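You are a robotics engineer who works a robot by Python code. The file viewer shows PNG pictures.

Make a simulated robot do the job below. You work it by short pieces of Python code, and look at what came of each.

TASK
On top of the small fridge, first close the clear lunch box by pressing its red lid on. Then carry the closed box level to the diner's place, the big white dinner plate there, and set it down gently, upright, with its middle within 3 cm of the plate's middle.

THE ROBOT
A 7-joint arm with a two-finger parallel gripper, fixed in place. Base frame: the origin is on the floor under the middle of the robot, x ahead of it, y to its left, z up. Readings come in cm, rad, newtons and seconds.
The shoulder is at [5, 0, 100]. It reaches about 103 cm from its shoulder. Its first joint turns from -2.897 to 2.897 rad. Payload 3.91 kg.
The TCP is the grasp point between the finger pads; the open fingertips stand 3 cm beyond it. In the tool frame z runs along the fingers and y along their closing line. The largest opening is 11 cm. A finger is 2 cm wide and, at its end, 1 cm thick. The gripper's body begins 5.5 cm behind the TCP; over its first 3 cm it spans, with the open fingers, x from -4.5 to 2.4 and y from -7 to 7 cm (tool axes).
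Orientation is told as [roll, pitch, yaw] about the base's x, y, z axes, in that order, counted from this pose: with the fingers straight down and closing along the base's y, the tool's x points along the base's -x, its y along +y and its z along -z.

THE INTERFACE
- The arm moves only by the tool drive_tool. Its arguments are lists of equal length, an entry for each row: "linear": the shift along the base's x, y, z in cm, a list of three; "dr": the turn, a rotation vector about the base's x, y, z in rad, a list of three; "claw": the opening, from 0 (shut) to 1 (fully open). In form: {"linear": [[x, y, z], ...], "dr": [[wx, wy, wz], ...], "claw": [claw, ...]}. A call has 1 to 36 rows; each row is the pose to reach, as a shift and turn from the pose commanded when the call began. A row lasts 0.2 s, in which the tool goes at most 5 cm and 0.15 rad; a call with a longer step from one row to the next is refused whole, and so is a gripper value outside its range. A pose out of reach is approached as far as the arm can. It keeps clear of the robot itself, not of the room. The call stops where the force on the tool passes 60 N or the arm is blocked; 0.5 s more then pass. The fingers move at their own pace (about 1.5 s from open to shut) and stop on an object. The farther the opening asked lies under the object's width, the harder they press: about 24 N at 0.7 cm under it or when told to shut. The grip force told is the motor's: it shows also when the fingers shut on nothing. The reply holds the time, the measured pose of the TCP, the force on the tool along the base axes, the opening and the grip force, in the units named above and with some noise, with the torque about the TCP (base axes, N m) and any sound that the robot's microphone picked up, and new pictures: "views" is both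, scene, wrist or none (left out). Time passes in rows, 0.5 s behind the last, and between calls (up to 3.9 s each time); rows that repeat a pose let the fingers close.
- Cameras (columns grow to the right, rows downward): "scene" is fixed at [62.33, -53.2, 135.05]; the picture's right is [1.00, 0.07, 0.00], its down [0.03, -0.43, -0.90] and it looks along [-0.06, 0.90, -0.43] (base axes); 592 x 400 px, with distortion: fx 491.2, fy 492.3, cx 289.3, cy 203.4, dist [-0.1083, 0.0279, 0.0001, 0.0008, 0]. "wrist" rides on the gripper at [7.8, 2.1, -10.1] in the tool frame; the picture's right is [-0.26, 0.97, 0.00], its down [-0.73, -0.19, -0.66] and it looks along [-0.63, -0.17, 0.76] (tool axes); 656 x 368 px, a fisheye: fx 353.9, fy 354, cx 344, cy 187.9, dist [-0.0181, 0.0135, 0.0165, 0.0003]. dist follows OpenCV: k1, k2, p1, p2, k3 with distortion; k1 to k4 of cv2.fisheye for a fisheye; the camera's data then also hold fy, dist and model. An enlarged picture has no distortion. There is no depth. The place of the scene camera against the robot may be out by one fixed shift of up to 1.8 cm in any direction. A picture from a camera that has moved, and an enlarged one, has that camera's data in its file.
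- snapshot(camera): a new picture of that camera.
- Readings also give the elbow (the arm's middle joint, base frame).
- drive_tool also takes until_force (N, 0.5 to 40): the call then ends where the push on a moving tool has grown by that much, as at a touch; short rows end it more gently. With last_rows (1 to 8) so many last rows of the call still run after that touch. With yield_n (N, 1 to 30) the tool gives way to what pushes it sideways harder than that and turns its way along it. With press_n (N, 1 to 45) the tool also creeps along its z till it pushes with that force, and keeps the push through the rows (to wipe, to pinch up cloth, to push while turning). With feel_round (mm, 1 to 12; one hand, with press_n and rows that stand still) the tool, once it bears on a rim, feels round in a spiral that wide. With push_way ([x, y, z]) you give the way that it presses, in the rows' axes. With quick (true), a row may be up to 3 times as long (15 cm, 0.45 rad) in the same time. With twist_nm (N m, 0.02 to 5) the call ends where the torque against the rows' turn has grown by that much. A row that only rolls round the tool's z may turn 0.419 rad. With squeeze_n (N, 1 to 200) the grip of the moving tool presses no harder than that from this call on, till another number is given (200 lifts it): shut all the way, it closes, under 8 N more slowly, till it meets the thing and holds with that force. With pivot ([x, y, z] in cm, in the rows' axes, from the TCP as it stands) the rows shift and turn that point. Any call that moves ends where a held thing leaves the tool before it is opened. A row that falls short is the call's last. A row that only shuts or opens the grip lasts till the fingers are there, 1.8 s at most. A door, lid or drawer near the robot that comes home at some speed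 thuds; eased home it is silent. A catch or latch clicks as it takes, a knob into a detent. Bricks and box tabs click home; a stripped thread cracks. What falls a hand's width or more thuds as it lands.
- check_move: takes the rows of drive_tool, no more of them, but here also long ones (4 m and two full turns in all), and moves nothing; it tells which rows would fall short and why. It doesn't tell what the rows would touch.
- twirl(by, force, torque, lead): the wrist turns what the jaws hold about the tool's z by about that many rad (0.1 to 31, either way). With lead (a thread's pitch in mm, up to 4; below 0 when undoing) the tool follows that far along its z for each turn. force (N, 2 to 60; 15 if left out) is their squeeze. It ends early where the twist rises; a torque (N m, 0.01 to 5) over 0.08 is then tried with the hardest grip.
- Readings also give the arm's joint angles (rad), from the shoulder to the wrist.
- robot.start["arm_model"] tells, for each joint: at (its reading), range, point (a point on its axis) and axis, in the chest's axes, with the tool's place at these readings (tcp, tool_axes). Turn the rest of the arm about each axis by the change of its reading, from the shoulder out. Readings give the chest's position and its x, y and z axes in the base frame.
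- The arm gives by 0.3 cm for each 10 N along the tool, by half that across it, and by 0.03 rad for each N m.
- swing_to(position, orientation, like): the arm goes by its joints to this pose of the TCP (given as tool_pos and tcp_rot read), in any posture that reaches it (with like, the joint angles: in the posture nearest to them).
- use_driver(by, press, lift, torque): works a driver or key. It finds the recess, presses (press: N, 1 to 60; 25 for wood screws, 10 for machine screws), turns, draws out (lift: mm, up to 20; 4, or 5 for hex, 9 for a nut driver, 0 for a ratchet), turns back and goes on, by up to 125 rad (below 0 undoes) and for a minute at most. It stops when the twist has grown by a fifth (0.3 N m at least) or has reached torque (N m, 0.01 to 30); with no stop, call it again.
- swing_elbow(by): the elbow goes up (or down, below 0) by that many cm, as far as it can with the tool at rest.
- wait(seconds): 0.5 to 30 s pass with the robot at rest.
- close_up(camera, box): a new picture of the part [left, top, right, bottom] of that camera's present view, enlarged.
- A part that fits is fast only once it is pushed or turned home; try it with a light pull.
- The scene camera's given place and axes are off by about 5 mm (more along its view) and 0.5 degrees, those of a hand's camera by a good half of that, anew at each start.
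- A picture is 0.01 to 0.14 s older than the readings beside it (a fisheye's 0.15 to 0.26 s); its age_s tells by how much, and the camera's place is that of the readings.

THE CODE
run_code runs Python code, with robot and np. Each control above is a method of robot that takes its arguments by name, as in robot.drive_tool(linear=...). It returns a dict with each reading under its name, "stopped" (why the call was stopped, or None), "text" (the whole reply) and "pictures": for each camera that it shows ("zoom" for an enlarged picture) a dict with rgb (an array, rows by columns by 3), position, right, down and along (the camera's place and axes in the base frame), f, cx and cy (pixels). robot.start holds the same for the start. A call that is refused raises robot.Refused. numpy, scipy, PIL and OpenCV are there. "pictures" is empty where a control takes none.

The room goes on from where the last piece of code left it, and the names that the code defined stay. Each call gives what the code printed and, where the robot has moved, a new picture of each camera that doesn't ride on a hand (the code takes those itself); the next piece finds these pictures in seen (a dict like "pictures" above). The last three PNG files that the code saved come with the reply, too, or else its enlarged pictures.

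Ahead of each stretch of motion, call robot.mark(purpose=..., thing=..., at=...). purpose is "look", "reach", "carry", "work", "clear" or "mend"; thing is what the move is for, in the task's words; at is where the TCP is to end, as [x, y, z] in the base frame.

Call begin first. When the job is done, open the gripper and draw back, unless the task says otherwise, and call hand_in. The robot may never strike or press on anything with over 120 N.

Request:
begin()

```text
The code runs in /workdir/runs/start0.
time: 0.0
tool_pos: [32.95, 41.95, 118.61]
tcp_rot: [0.001, -0.001, 0.0]
force: [0.2, 0.9, 0.3]
wrist_torque: [-0.04, 0.03, -0.01]
gripper_width: 10.99
grip_force: 0.1
joint angles: [-0.984, 0.152, -0.002, 1.56, 0.0, 1.429, 0.983]
elbow: [10.65, 8.24, 140.74]
chest position: [-0.11, -0.1, 100.04]
chest axes: [[1.0, 0.0, 0.0], [0.0, 1.0, -0.0001], [0.0, 0.0001, 1.0]]
at 0 s; pictures: scene
```

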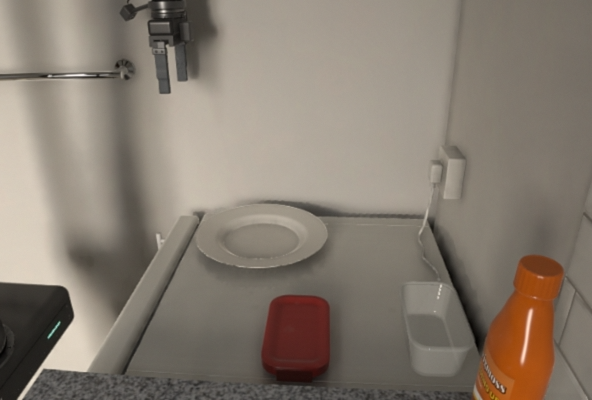

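```python
import numpy as np, cv2
from PIL import Image
print({k:v for k,v in robot.start.items() if k!='pictures'})
for k,p in robot.start['pictures'].items():
    print(k,{a:b for a,b in p.items() if a!='rgb'})
w=robot.snapshot(camera='wrist')
print(w['text'])
for k,p in w['pictures'].items():
    print(k,{a:b for a,b in p.items() if a!='rgb'})
w0=w['pictures']['wrist']
Image.fromarray(w0['rgb']).resize((1312,736),Image.LANCZOS).save('w0.png')
z1=robot.close_up(camera='scene',box=[230,280,370,400])['pictures']['zoom']
z2=robot.close_up(camera='scene',box=[370,270,510,390])['pictures']['zoom']
print({a:b for a,b in z1.items() if a!='rgb'},z1['rgb'].shape)
Image.fromarray(z1['rgb']).save('z1.png');Image.fromarray(z2['rgb']).save('z2.png')
```

```text
{'stopped': None, 'text': 'time: 0.0\ntool_pos: [32.95, 41.95, 118.61]\ntcp_rot: [0.001, -0.001, 0.0]\nforce: [0.2, 0.9, 0.3]\nwrist_torque: [-0.04, 0.03, -0.01]\ngripper_width: 10.99\ngrip_force: 0.1\njoint angles: [-0.984, 0.152, -0.002, 1.56, 0.0, 1.429, 0.983]\nelbow: [10.65, 8.24, 140.74]\nchest position: [-0.11, -0.1, 100.04]\nchest axes: [[1.0, 0.0, 0.0], [0.0, 1.0, -0.0001], [0.0, 0.0001, 1.0]]', 'time': 0.0, 'tool_pos': [32.95, 41.95, 118.61], 'tcp_rot': [0.001, -0.001, 0.0], 'force': [0.2, 0.9, 0.3], 'wrist_torque': [-0.04, 0.03, -0.01], 'gripper_width': 10.99, 'grip_force': 0.1, 'joint angles': [-0.984, 0.152, -0.002, 1.56, 0.0, 1.429, 0.983], 'elbow': [10.65, 8.24, 140.74], 'chest position': [-0.11, -0.1, 100.04], 'chest axes': [[1.0, 0.0, 0.0], [0.0, 1.0, -0.0001], [0.0, 0.0001, 1.0]], 'arm_model': {'at': [-0.98419, 0.15149, -0.00192, 1.55998, 0.00017, 1.43012, 0.98227], 'range': [[-2.86234, 2.86234], [-1.46608, 2.05949], [-2.56563, 2.56563], [0.03491, 2.56563], [-2.86234, 2.86234], [-2.00713, 2.00713], [-3.00197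, 3.00197]], 'point': [[5.0, -0.01, -17.98], [5.0, -0.01, 0.02], [6.05, 1.58, 12.48], [10.68, 8.53, 40.95], [18.02, 19.53, 43.07], [32.97, 41.93, 39.26], [32.97, 41.93, 32.26]], 'axis': [[0.0, 0.0001, -1.0], [-0.8328, 0.5536, 0.0], [0.0835, 0.1257, 0.9885], [-0.8317, 0.5552, -0.0003], [0.5497, 0.8235, -0.1402], [-0.8317, 0.5552, -0.0001], [0.0001, 0.0, -1.0]], 'slides': [False, False, False, False, False, False, False], 'tcp': [32.97, 41.93, 18.76], 'tool_axes': [[-1.0, 0.0, -0.0001], [0.0, 1.0, 0.0], [0.0001, 0.0, -1.0]]}}
scene {'position': array([ 62.33, -53.2 , 135.05]), 'right': array([0.9979, 0.0654, 0.    ]), 'down': array([ 0.0283, -0.4322, -0.9013]), 'along': array([-0.0589,  0.8994, -0.4331]), 'f': 491.2, 'cx': 289.3, 'cy': 203.4, 'fy': 492.3, 'dist': array([-1.083e-01,  2.790e-02,  1.000e-04,  8.000e-04,  0.000e+00]), 'model': 'radial', 'age_s': 0.049}
wrist {'position': array([ 25.13,  44.23, 128.83]), 'right': array([ 0.2584,  0.966 , -0.0019]), 'down': array([ 0.7291, -0.1937,  0.6564]), 'along': array([ 0.6337, -0.1709, -0.7544]), 'f': 353.9, 'cx': 344.0, 'cy': 187.9, 'fy': 354.0, 'dist': array([-0.0181,  0.0135,  0.0165,  0.0003]), 'model': 'fisheye', 'age_s': 0.247}
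taken
wrist {'position': array([ 25.13,  44.23, 128.83]), 'right': array([ 0.2584,  0.966 , -0.0019]), 'down': array([ 0.7291, -0.1937,  0.6564]), 'along': array([ 0.6337, -0.1709, -0.7544]), 'f': 353.9, 'cx': 344.0, 'cy': 187.9, 'fy': 354.0, 'dist': array([-0.0181,  0.0135,  0.0165,  0.0003]), 'model': 'fisheye', 'age_s': 0.247}
{'position': array([ 62.33, -53.2 , 135.05]), 'right': array([0.9979, 0.0654, 0.    ]), 'down': array([ 0.0283, -0.4322, -0.9013]), 'along': array([-0.0589,  0.8994, -0.4331]), 'f': 1586.6, 'cx': 260.8, 'cy': -247.4, 'age_s': 0.049} (399, 592, 3)
at 0 s; pictures: w0.png, z1.png, z2.png
```

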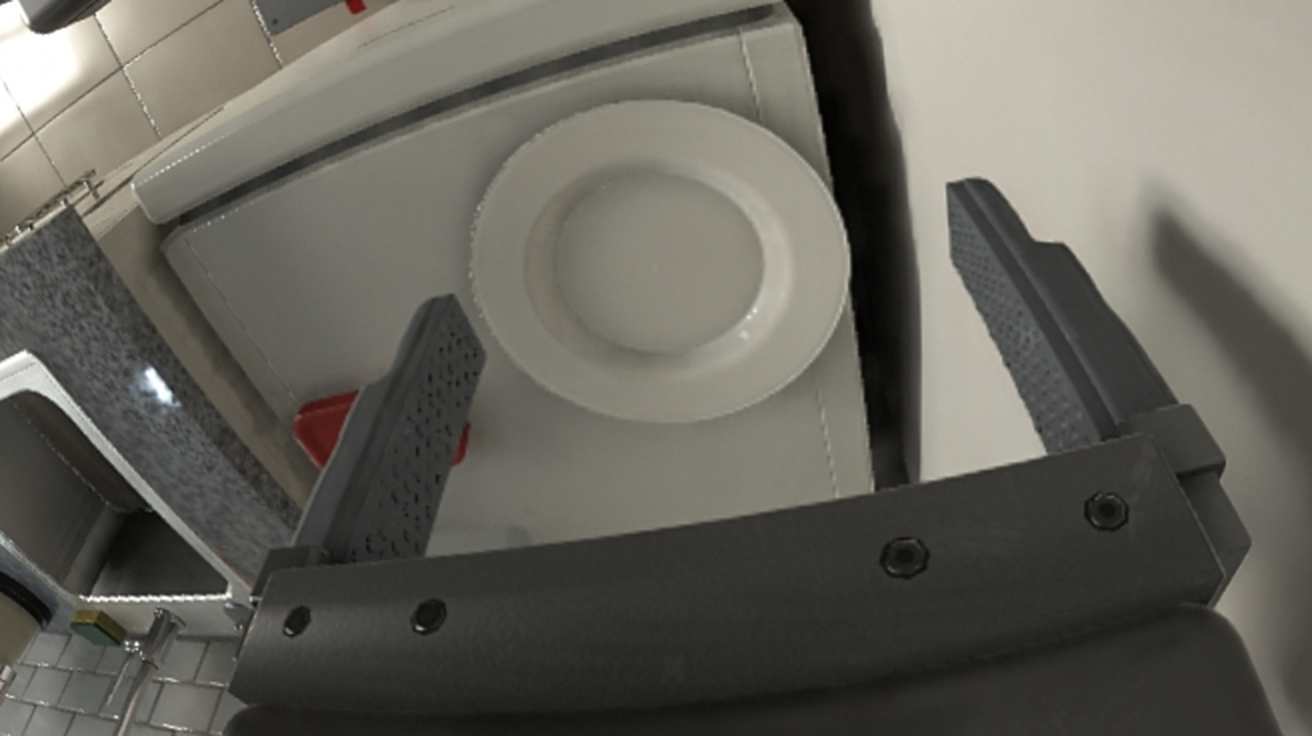

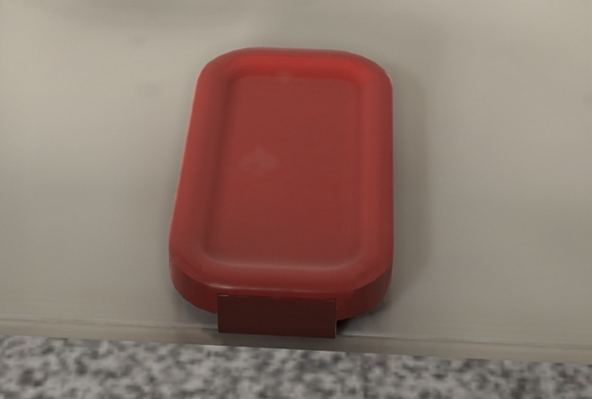

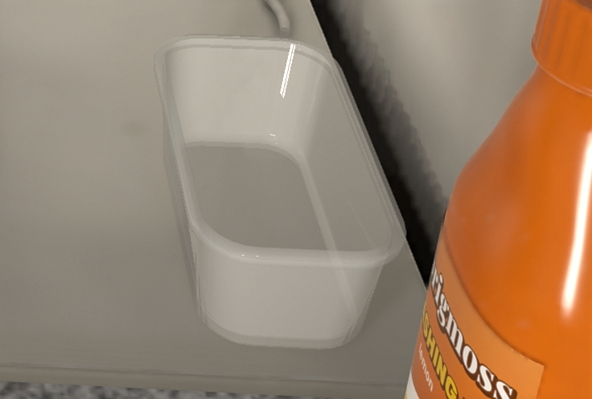

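```python
def ray(p,u,v):
    f=p['f'];fy=p.get('fy',f)
    K=np.array([[f,0,p['cx']],[0,fy,p['cy']],[0,0,1.]])
    pt=np.array([[[u,v]]],float)
    m=p.get('model')
    if m=='fisheye': x,y=cv2.fisheye.undistortPoints(pt,K,np.array(p['dist'],float))[0,0]
    elif m=='radial': x,y=cv2.undistortPoints(pt,K,np.array(p['dist'],float))[0,0]
    else: x,y=(u-p['cx'])/f,(v-p['cy'])/fy
    d=np.array(p['right'])*x+np.array(p['down'])*y+np.array(p['along'])
    return np.array(p['position'],float),d/np.linalg.norm(d)
def proj(p,P):
    P=np.atleast_2d(np.array(P,float))-p['position']
    c=np.stack([P@p['right'],P@p['down'],P@p['along']],1)
    f=p['f'];fy=p.get('fy',f);m=p.get('model')
    if m=='fisheye':
        r=np.hypot(c[:,0],c[:,1]);th=np.arctan2(r,c[:,2]);k=p['dist']
        td=th*(1+k[0]*th**2+k[1]*th**4+k[2]*th**6+k[3]*th**8)
        x=c[:,0]/r*td;y=c[:,1]/r*td
    else:
        x=c[:,0]/c[:,2];y=c[:,1]/c[:,2]
        if m=='radial':
            k=p['dist'];r2=x*x+y*y;s=1+k[0]*r2+k[1]*r2**2+k[4]*r2**3
            x,y=x*s+2*k[2]*x*y+k[3]*(r2+2*x*x),y*s+k[2]*(r2+2*y*y)+2*k[3]*x*y
    return np.stack([x*f+p['cx'],y*fy+p['cy']],1)
def onz(p,u,v,z):
    o,d=ray(p,u,v);return o+d*(z-o[2])/d[2]
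def tri(*rs):
    A=np.zeros((3,3));b=np.zeros(3)
    for o,d in rs:
        M=np.eye(3)-np.outer(d,d);A+=M;b+=M@o
    X=np.linalg.solve(A,b)
    return X,[np.linalg.norm(np.cross(X-o,d)) for o,d in rs]
np.set_printoptions(precision=3,suppress=True)
s0=robot.start['pictures']['scene']
z3=robot.close_up(camera='scene',box=[175,185,345,290])['pictures']['zoom']
z4=robot.close_up(camera='scene',box=[120,10,220,110])['pictures']['zoom']
z5=robot.close_up(camera='wrist',box=[210,0,460,230])['pictures']['zoom']
def save(p,n,s=2):
    im=Image.fromarray(p['rgb']);im.resize((int(im.width*s),int(im.height*s)),Image.BICUBIC).save(n)
save(z3,'z3.png');save(z4,'z4.png');save(z5,'z5.png')
print(tri(ray(s0,261,241),ray(w0,329,133)))
```

```text
(array([51.099, 34.639, 84.219]), [np.float64(0.4624543199764471), np.float64(0.46245431997646474)])
at 0 s; pictures: z3.png, z4.png, z5.png
```

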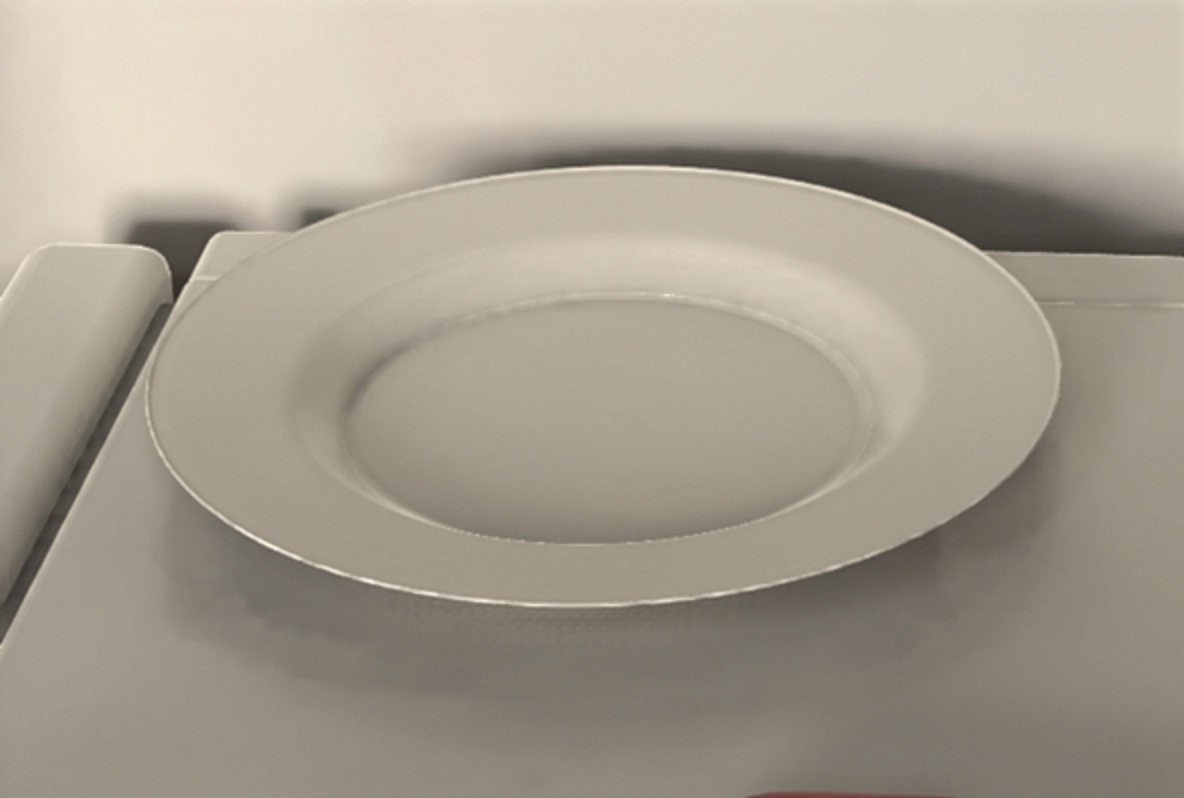

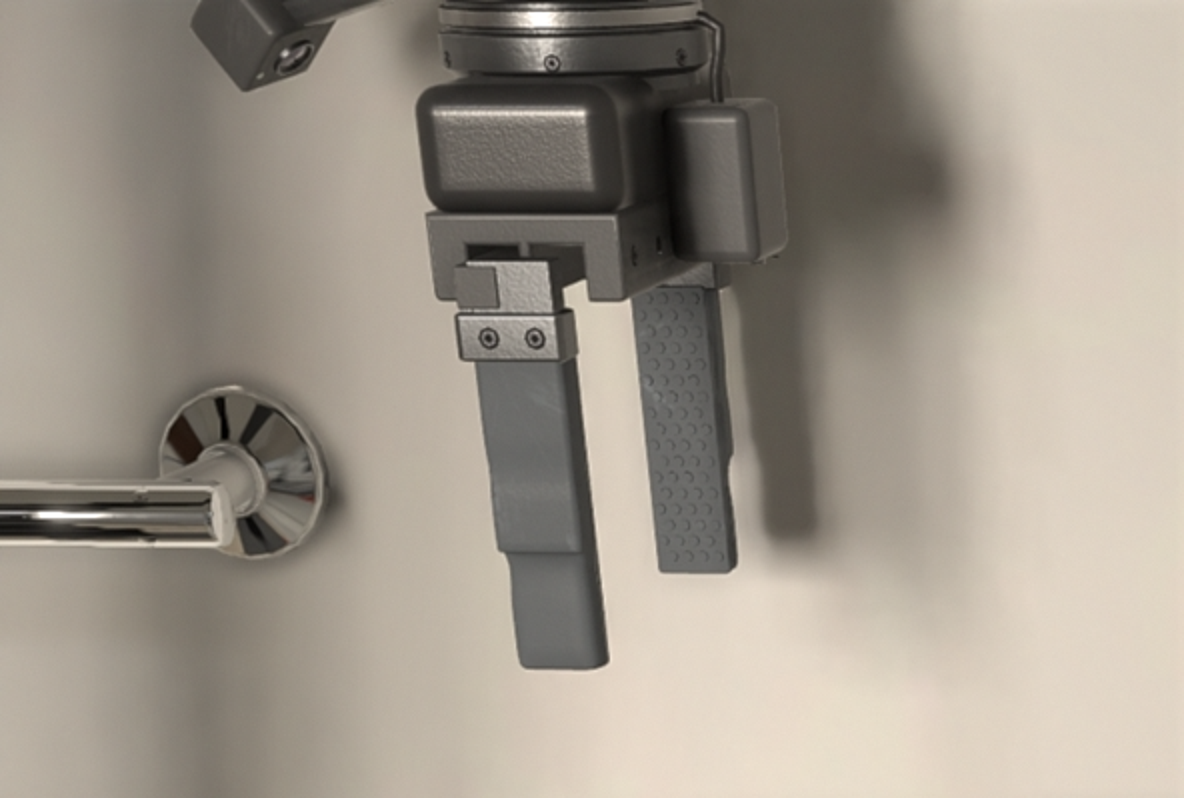

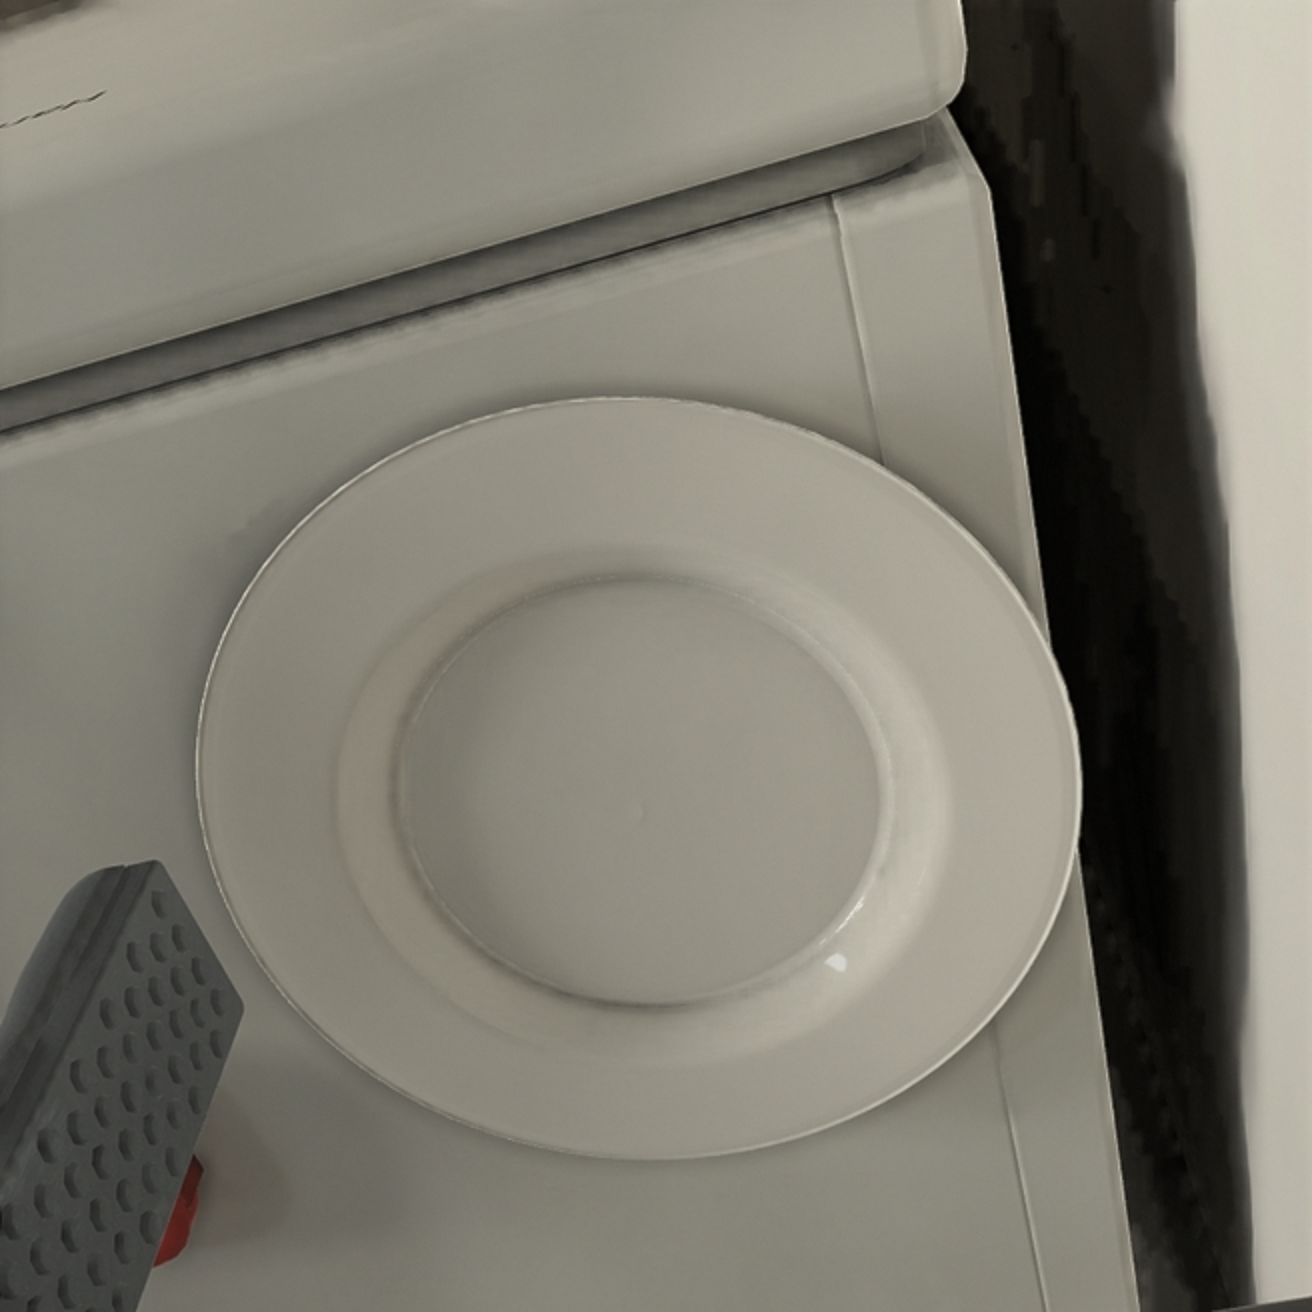

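```python
def h(u,v,s=2): return ((u+.5)/s-.5,(v+.5)/s-.5)
print('plate',tri(ray(z3,*h(607,417)),ray(z5,*h(638,812))))
T=np.array(robot.start['tool_pos'])
for d in [(-1,5.5,-3),(1,5.5,-3),(-1,-6.5,-3),(1,-6.5,-3),(1,-5.5,-3)]:
    print(d,(proj(z4,T+d)+.5)*2-.5)
print('seam',tri(ray(z3,*h(197,279)),ray(z5,*h(842,228))))
print('corner',tri(ray(z3,*h(220,233)),ray(z5,*h(985,190))))
for z in (83,84,85,86):
    print(z,'lid',[onz(z1,*q,z+1.5) for q in [(198,75),(392,85),(170,255),(392,265),(295,48),(280,290)]])
    print(z,'boxbottom',[onz(z2,*q,z) for q in [(200,320),(280,347),(355,330)]])
    print(z,'boxrim',[onz(z2,*q,z+6) for q in [(155,60),(335,62),(190,215),(405,230),(240,37),(310,265)]])
```

```text
plate (array([51.261, 34.535, 84.438]), [np.float64(0.45957485195903), np.float64(0.459574851959048)])
(-1, 5.5, -3) [[641.562 516.599]]
(1, 5.5, -3) [[714.497 517.533]]
(-1, -6.5, -3) [[503.601 612.4  ]]
(1, -6.5, -3) [[585.12  613.572]]
(1, -5.5, -3) [[597.077 604.696]]
seam (array([36.378, 44.575, 83.193]), [np.float64(0.32069335968309487), np.float64(0.3206933596830795)])
corner (array([36.397, 48.299, 83.059]), [np.float64(0.4136398118489434), np.float64(0.4136398118489506)])
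83 lid [array([54.73, 13.16, 84.5 ]), array([64.732, 12.983, 84.5  ]), array([54.799,  0.185, 84.5  ]), array([64.617,  0.215, 84.5  ]), array([59.628, 15.809, 84.5  ]), array([59.781, -1.594, 84.5  ])]
83 boxbottom [array([76.633,  0.722, 83.   ]), array([79.908, -0.681, 83.   ]), array([83.479,  0.563, 83.   ])]
83 boxrim [array([75.594, 12.211, 89.   ]), array([84.583, 12.63 , 89.   ]), array([75.554,  0.733, 89.   ]), array([84.645,  0.378, 89.   ]), array([80.231, 14.523, 89.   ]), array([80.081, -2.05 , 89.   ])]
84 lid [array([54.881, 11.848, 85.5  ]), array([64.684, 11.674, 85.5  ]), array([54.948, -0.871, 85.5  ]), array([64.571, -0.841, 85.5  ]), array([59.681, 14.444, 85.5  ]), array([59.831, -2.615, 85.5  ])]
84 boxbottom [array([76.358, -0.314, 84.   ]), array([79.57, -1.69, 84.  ]), array([83.072, -0.469, 84.   ])]
84 boxrim [array([75.306, 10.791, 90.   ]), array([84.1, 11.2, 90. ]), array([75.267, -0.438, 90.   ]), array([84.16 , -0.786, 90.   ]), array([79.842, 13.052, 90.   ]), array([79.696, -3.161, 90.   ])]
85 lid [array([55.031, 10.535, 86.5  ]), array([64.637, 10.364, 86.5  ]), array([55.097, -1.927, 86.5  ]), array([64.526, -1.898, 86.5  ]), array([59.735, 13.079, 86.5  ]), array([59.881, -3.636, 86.5  ])]
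85 boxbottom [array([76.083, -1.35 , 85.   ]), array([79.232, -2.699, 85.   ]), array([82.666, -1.502, 85.   ])]
85 boxrim [array([75.018,  9.37 , 91.   ]), array([83.617,  9.771, 91.   ]), array([74.979, -1.609, 91.   ]), array([83.676, -1.949, 91.   ]), array([79.453, 11.582, 91.   ]), array([79.31 , -4.272, 91.   ])]
86 lid [array([55.181,  9.222, 87.5  ]), array([64.589,  9.055, 87.5  ]), array([55.246, -2.983, 87.5  ]), array([64.481, -2.955, 87.5  ]), array([59.788, 11.714, 87.5  ]), array([59.932, -4.657, 87.5  ])]
86 boxbottom [array([75.809, -2.386, 86.   ]), array([78.895, -3.708, 86.   ]), array([82.26 , -2.535, 86.   ])]
86 boxrim [array([74.73,  7.95, 92.  ]), array([83.133,  8.341, 92.   ]), array([74.692, -2.78 , 92.   ]), array([83.191, -3.113, 92.   ]), array([79.064, 10.111, 92.   ]), array([78.925, -5.383, 92.   ])]
at 0 s; pictures: none, as the robot has not moved
```

```python
from scipy.optimize import least_squares
from scipy.spatial.transform import Rotation as Rot
def adj(p,dx,dr=(0,0,0)):
    q=dict(p);R=Rot.from_rotvec(dr).as_matrix()
    q['position']=np.array(p['position'])+dx
    for k in('right','down','along'):q[k]=R@np.array(p[k])
    return q
fing=[((-1,5.5,-3),(660,573)),((1,5.5,-3),(732,573)),((-1,-6.5,-3),(520,668)),((1,-5.5,-3),(610,662))]
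pairs=[((607,417),(638,812)),((197,279),(842,228)),((220,233),(985,190))]
def res(x):
    r=[]
    for d,q in fing: r+=list((proj(adj(z4,x[:3],x[3:6]),T+d)[0]-h(*q))/2)
    for (a,b),s in zip(pairs,(.3,.4,.5)):
        o1,d1=ray(adj(z3,x[:3],x[3:6]),*h(*a));o2,d2=ray(z5,*h(*b));n=np.cross(d1,d2);r.append((o1-o2)@n/np.linalg.norm(n)/s)
    return r+list(x[:3]/1.0)+list(x[3:6]/0.006)
f=least_squares(res,np.zeros(6));print(f.x,f.fun)
SC=f.x
S=lambda p:adj(p,SC[:3],SC[3:])
for a,b in pairs: print(tri(ray(S(z3),*h(*a)),ray(z5,*h(*b))))
z1=robot.close_up(camera='scene',box=[245,288,345,388])['pictures']['zoom']
z2=robot.close_up(camera='scene',box=[388,277,488,382])['pictures']['zoom']
z6=robot.close_up(camera='wrist',box=[135,170,250,260])['pictures']['zoom']
save(z1,'z1.png');save(z2,'z2.png');save(z6,'z6.png')
```

```text
[-0.1    0.289  0.811  0.008 -0.006  0.004] [-0.662 -0.391 -0.485 -0.021 -0.157  0.43   0.649  0.1    0.789  0.708
  0.862 -0.1    0.289  0.811  1.255 -0.949  0.662]
(array([50.832, 34.912, 85.772]), [np.float64(0.11830527099552754), np.float64(0.1183052709955394)])
(array([36.145, 44.625, 84.79 ]), [np.float64(0.14166183258005025), np.float64(0.14166183258004436)])
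(array([36.162, 48.222, 84.725]), [np.float64(0.21555092507911933), np.float64(0.21555092507911341)])
at 0 s; pictures: z1.png, z2.png, z6.png
```

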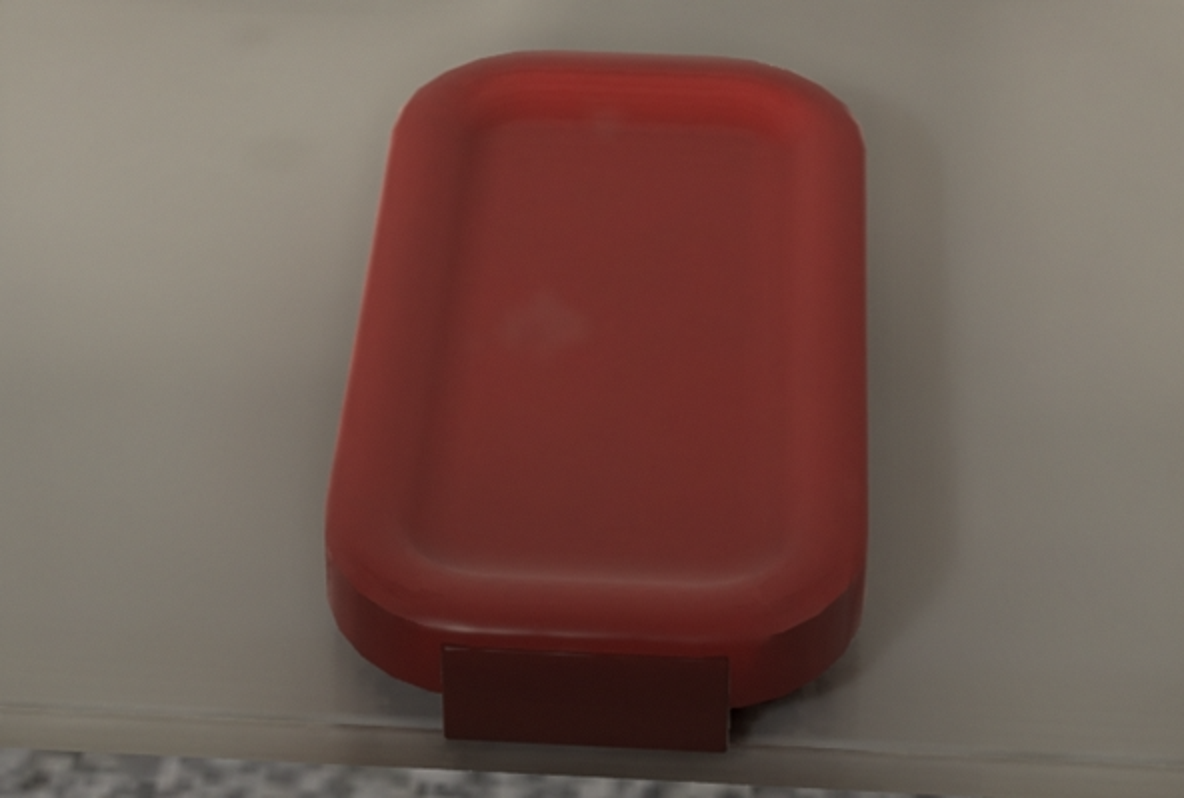

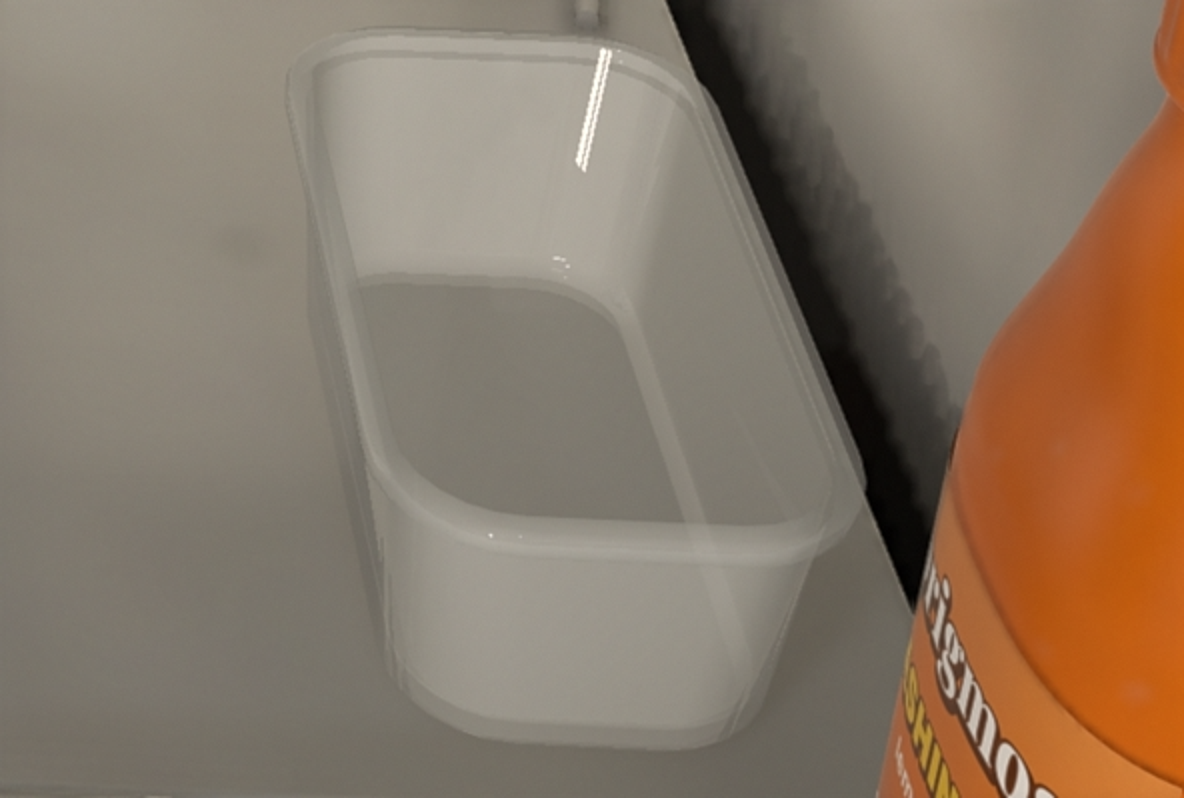

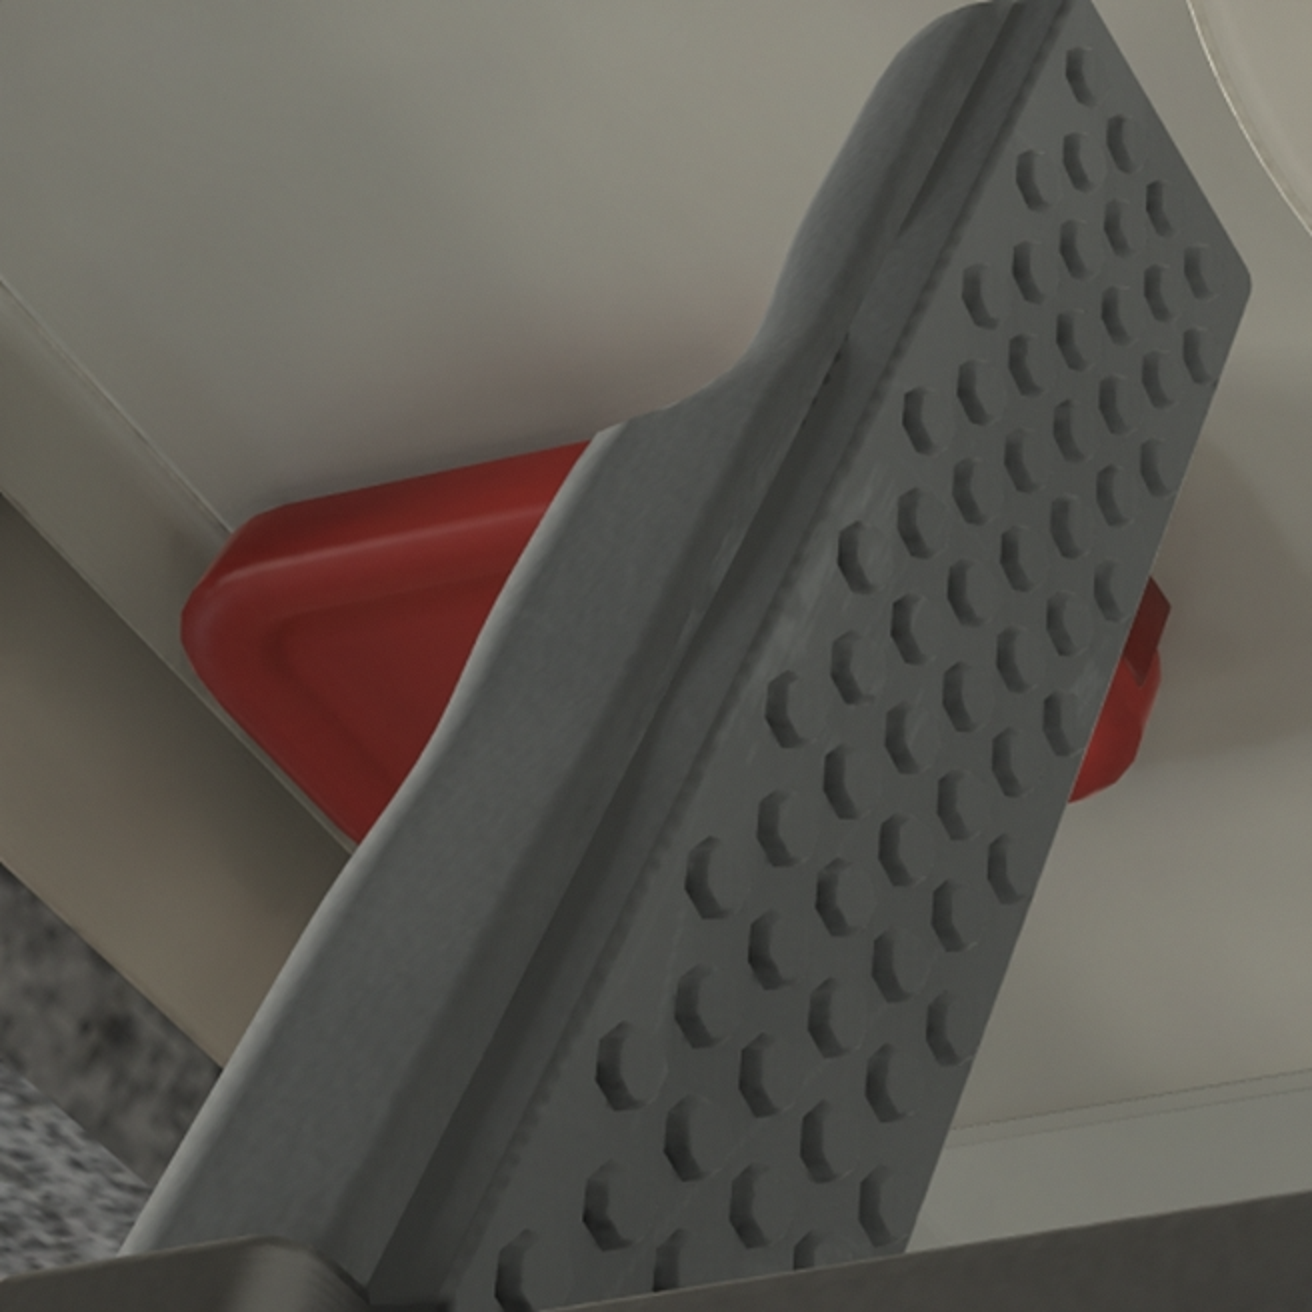

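```python
Z=84.9
a=onz(S(z1),*h(444,739),Z);b=onz(S(z1),*h(727,752),Z);print('tab bottom',a,b)
def ony(p,u,v,y):
    o,d=ray(p,u,v);return o+d*(y-o[1])/d[1]
print('tab top',ony(S(z1),*h(443,647),a[1]),ony(S(z1),*h(728,658),b[1]))
print('skirt bottom',ony(S(z1),*h(443,693),a[1]+.2),ony(S(z1),*h(730,708),b[1]+.2))
print([onz(S(z1),*h(*q),Z+2.2) for q in [(392,135),(326,525),(865,150),(868,540),(640,54)]])
print('box bottom',[onz(S(z2),*h(*q),Z) for q in [(490,741),(690,750),(390,670),(308,320)]])
for H in (5.5,6,6.5,7):print(H,[onz(S(z2),*h(*q),Z+H) for q in [(287,90),(365,440),(720,110),(862,470),(380,29),(580,36),(510,540),(770,550)]])
print('back edge',onz(S(z2),*h(668,0),Z),onz(S(z2),*h(912,605),Z))
# reach checks
for yaw in (np.pi/2,-np.pi/2):
    P=[[59.5,6,100],[59.5,6,88.5],[79.5,5,100],[79.5,5,90],[79.5,5,100],[51,35,100],[51,35,91]]
    r=robot.check_move(linear=(np.array(P)-T).tolist(),dr=[[0,0,yaw]]*len(P),claw=[1]*len(P));print(yaw,r['text'])
save(s0,'s0.png',2.5)
```

```text
tab bottom [57.232 -2.786 84.9  ] [62.207 -2.711 84.9  ]
tab top [57.226 -2.786 87.033] [62.168 -2.711 87.073]
skirt bottom [57.2   -2.586 85.774] [62.233 -2.511 85.729]
[array([54.821, 11.442, 87.1  ]), array([54.848, -0.036, 87.1  ]), array([64.609, 11.698, 87.1  ]), array([64.6  ,  0.326, 87.1  ]), array([59.817, 14.663, 87.1  ])]
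box bottom [array([78.069, -0.535, 84.9  ]), array([81.833, -0.479, 84.9  ]), array([76.457,  1.197, 84.9  ]), array([76.326, 11.847, 84.9  ])]
5.5 [array([75.426, 12.727, 90.4  ]), array([75.395,  1.361, 90.4  ]), array([84.704, 12.711, 90.4  ]), array([84.587,  1.229, 90.4  ]), array([77.821, 15.258, 90.4  ]), array([82.251, 15.331, 90.4  ]), array([77.628, -1.185, 90.4  ]), array([82.314, -1.089, 90.4  ])]
6 [array([75.28 , 12.005, 90.9  ]), array([75.25 ,  0.764, 90.9  ]), array([84.456, 11.989, 90.9  ]), array([84.341,  0.634, 90.9  ]), array([77.65 , 14.509, 90.9  ]), array([82.031, 14.581, 90.9  ]), array([77.459, -1.754, 90.9  ]), array([82.093, -1.659, 90.9  ])]
6.5 [array([75.135, 11.283, 91.4  ]), array([75.105,  0.167, 91.4  ]), array([84.209, 11.268, 91.4  ]), array([84.096,  0.038, 91.4  ]), array([77.478, 13.759, 91.4  ]), array([81.811, 13.83 , 91.4  ]), array([77.29 , -2.323, 91.4  ]), array([81.872, -2.229, 91.4  ])]
7 [array([74.99 , 10.561, 91.9  ]), array([74.961, -0.43 , 91.9  ]), array([83.962, 10.546, 91.9  ]), array([83.85 , -0.557, 91.9  ]), array([77.307, 13.009, 91.9  ]), array([81.591, 13.08 , 91.9  ]), array([77.12 , -2.892, 91.9  ]), array([81.651, -2.798, 91.9  ])]
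back edge [87.251 25.4   84.9  ] [87.187  3.794 84.9  ]
1.5707963267948966 every row is in reach
-1.5707963267948966 every row is in reach
at 0 s; pictures: scene, s0.png
```

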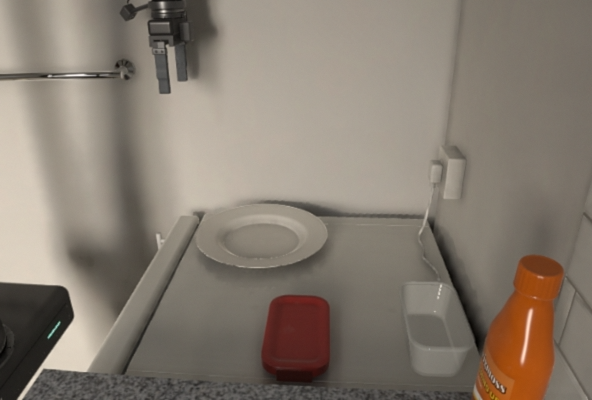

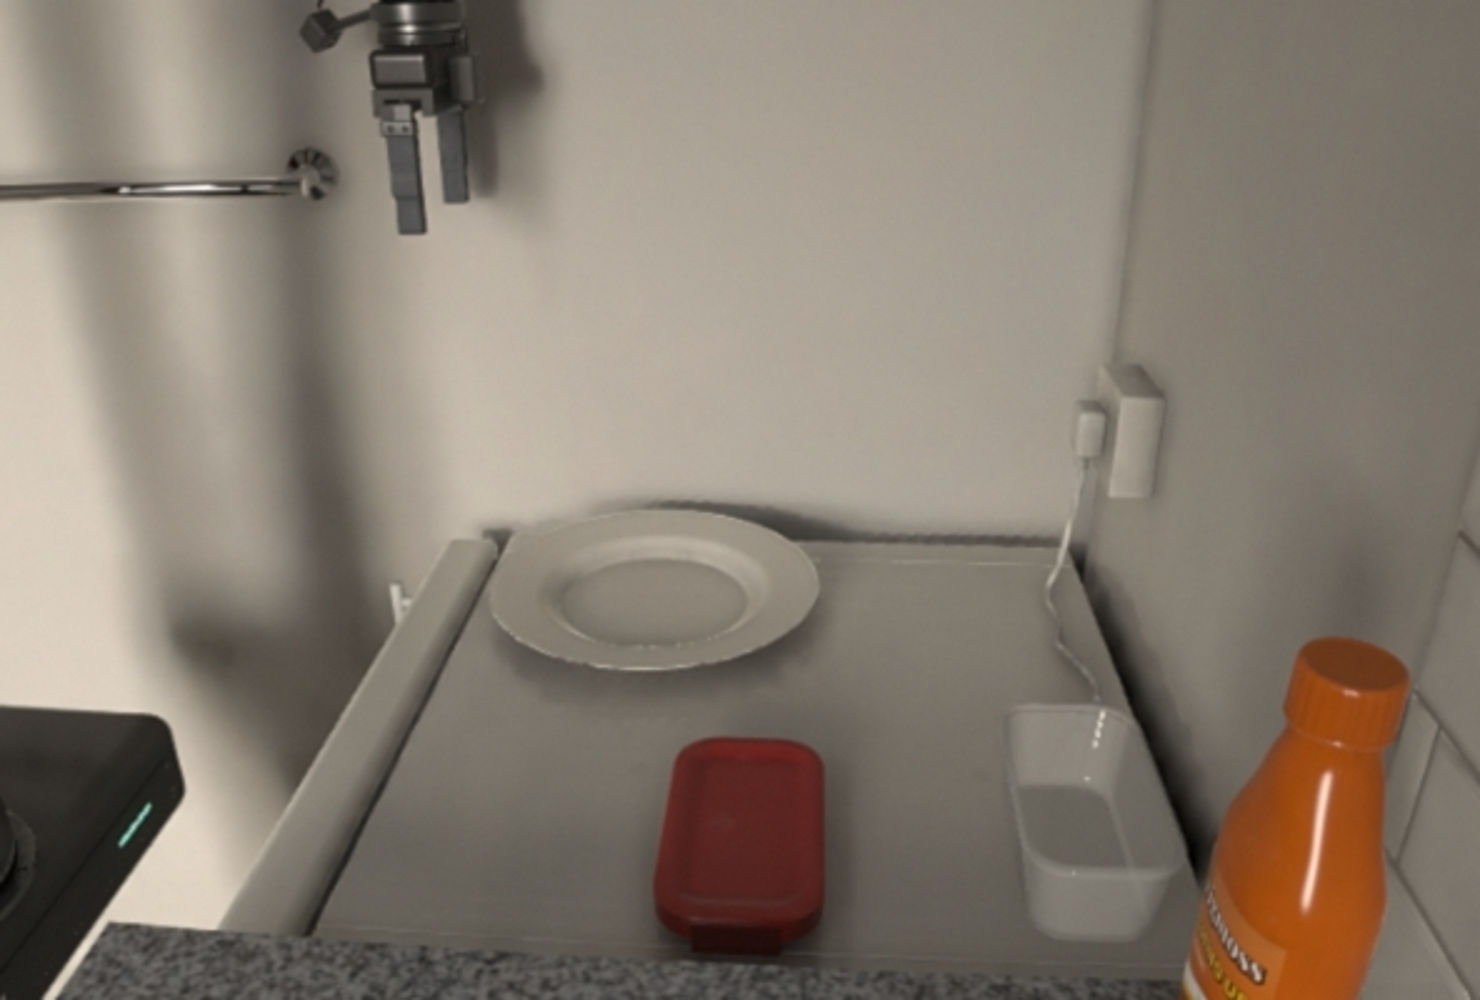

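```python
def circ(P):
    P=np.array(P);A=np.c_[2*P[:,:2],np.ones(len(P))];s=np.linalg.lstsq(A,(P[:,:2]**2).sum(1),rcond=None)[0]
    return s[:2],np.sqrt(s[2]+s[:2]@s[:2])
for z in (87,87.5,88,88.5):
    print(z,circ([onz(z5,*h(*q),z) for q in [(620,397),(196,770),(660,1160),(1082,790),(995,1020),(300,1010),(885,466)]]),circ([onz(S(z3),*h(*q),z) for q in [(640,165),(146,400),(570,606),(1060,375),(985,252),(300,230),(230,522)]]))
print('well',circ([onz(z5,*h(*q),85.8) for q in [(620,585),(405,790),(650,1000),(880,790)]]))
print('wall corner',[ony(S(s0),1095/2.5,520/2.5,y) for y in (50,52,54)])
print('bottle cap',[onz(S(s0),1350/2.5,665/2.5,z) for z in (108,112,116)])
print('counter edge',[onz(S(s0),u/2.5,v/2.5,90) for u,v in ((110,925),(1170,980))])
R0=np.diag([-1.,1,-1])
def wcam(pos,yaw):
    R=Rot.from_euler('z',yaw).as_matrix();q=dict(w0)
    q['position']=np.array(pos)+R@(w0['position']-T)
    for k in('right','down','along'):q[k]=R@w0[k]
    return q
for pos in ([58,16,104],[59.7,15,103],[59.7,18,108],[59,20,106]):
    c=wcam(pos,-np.pi/2)
    print(pos,proj(c,[[55,-2.7,87],[64.6,-2.7,87],[55,14.6,87],[64.6,14.6,87],[75.3,-1.7,91],[84.4,-1.7,91],[75.3,14.6,91],[84.4,14.6,91]]).round().tolist())
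```

```text
87 (array([51.519, 35.005]), np.float64(13.72926173287308)) (array([50.656, 36.109]), np.float64(13.626575422107528))
87.5 (array([51.204, 35.115]), np.float64(13.565153894803856)) (array([50.775, 35.198]), np.float64(13.487134469745516))
88 (array([50.888, 35.226]), np.float64(13.401046056734485)) (array([50.893, 34.287]), np.float64(13.347693517380337))
88.5 (array([50.573, 35.336]), np.float64(13.236938218665202)) (array([51.012, 33.376]), np.float64(13.208252565015313))
well (array([51.028, 35.093]), np.float64(7.577298611844223))
wall corner [array([89.659, 50.   , 87.372]), array([90.192, 52.   , 86.429]), array([90.725, 54.   , 85.487])]
bottle cap [array([ 86.32,  -7.49, 108.  ]), array([ 82.861, -14.011, 112.   ]), array([ 79.403, -20.532, 116.   ])]
counter edge [array([27.514, -8.996, 90.   ]), array([81.449, -8.252, 90.   ])]
[58, 16, 104] [[361.0, 211.0], [448.0, 194.0], [311.0, 63.0], [427.0, 36.0], [554.0, 192.0], [624.0, 176.0], [571.0, 34.0], [657.0, 27.0]]
[59.7, 15, 103] [[343.0, 214.0], [433.0, 197.0], [286.0, 62.0], [406.0, 32.0], [545.0, 195.0], [619.0, 178.0], [559.0, 28.0], [652.0, 21.0]]
[59.7, 18, 108] [[350.0, 202.0], [428.0, 186.0], [304.0, 71.0], [404.0, 48.0], [524.0, 184.0], [591.0, 170.0], [530.0, 44.0], [612.0, 35.0]]
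[59, 20, 106] [[360.0, 224.0], [438.0, 208.0], [316.0, 97.0], [419.0, 74.0], [534.0, 208.0], [600.0, 192.0], [547.0, 73.0], [628.0, 62.0]]
at 0 s; pictures: none, as the robot has not moved
```

```python
cmd=dict(p=T.copy(),R=Rot.identity(),c=1.0)
def ease(n):
    t=np.arange(1,n+1)/n;return 0.5-0.5*np.cos(np.pi*t)
def go(p,yaw=None,claw=None,n=None,via=None,R=None,**kw):
    p=np.array(p,float)
    if R is None: R=cmd['R'] if yaw is None else Rot.from_euler('z',yaw)
    rv=(R*cmd['R'].inv()).as_rotvec();c=cmd['c'] if claw is None else claw
    C=[cmd['p']]+[np.array(v,float) for v in (via or [])]+[p]
    from math import comb
    t=np.linspace(0,1,400)[:,None];m=len(C)-1
    B=sum(comb(m,i)*t**i*(1-t)**(m-i)*C[i] for i in range(m+1))
    L=np.r_[0,np.cumsum(np.linalg.norm(np.diff(B,axis=0),axis=1))]
    if n is None:n=int(max(3,np.ceil(L[-1]*1.57/3.5),np.ceil(np.linalg.norm(rv)*1.57/.14)))
    s=ease(n)
    P=np.stack([np.interp(s*L[-1],L,B[:,i]) for i in range(3)],1)
    r=robot.drive_tool(linear=(P-cmd['p']).tolist(),dr=[(rv*x).tolist() for x in s],claw=[c]*n if np.isscalar(c) else list(c),**kw)
    cmd.update(p=p,R=R,c=c if np.isscalar(c) else c[-1])
    if r['stopped']:cmd['p']=np.array(r['tool_pos'])
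    print(r['text']);return r
robot.mark(purpose='reach',thing='red lid',at=[59.7,6,88.4])
r=go([59.5,16,106],yaw=-np.pi/2)
w1=robot.snapshot(camera='wrist')['pictures']['wrist'];save(w1,'w1.png')
l1=robot.close_up(camera='wrist',box=[270,20,460,215])['pictures']['zoom'];save(l1,'l1.png')
b1=robot.close_up(camera='wrist',box=[490,5,655,200])['pictures']['zoom'];save(b1,'b1.png')
```

```text
time: 4.0
tool_pos: [59.45, 15.93, 106.19]
tcp_rot: [-0.001, -0.001, -1.571]
force: [0.1, -0.2, 0.2]
wrist_torque: [-0.02, 0.02, -0.01]
gripper_width: 10.99
grip_force: 0.1
joint angles: [-0.581, 0.375, -0.384, 1.602, 0.148, 1.196, 1.737]
elbow: [21.51, 8.97, 137.93]
joints allow a turn about the tool's z of: [1.92, -5.061]
chest position: [-0.1, -0.1, 100.04]
chest axes: [[1.0, 0.0, -0.0001], [0.0, 1.0, 0.0], [0.0001, 0.0, 1.0]]
at 4 s; pictures: scene, w1.png, l1.png, b1.png
```

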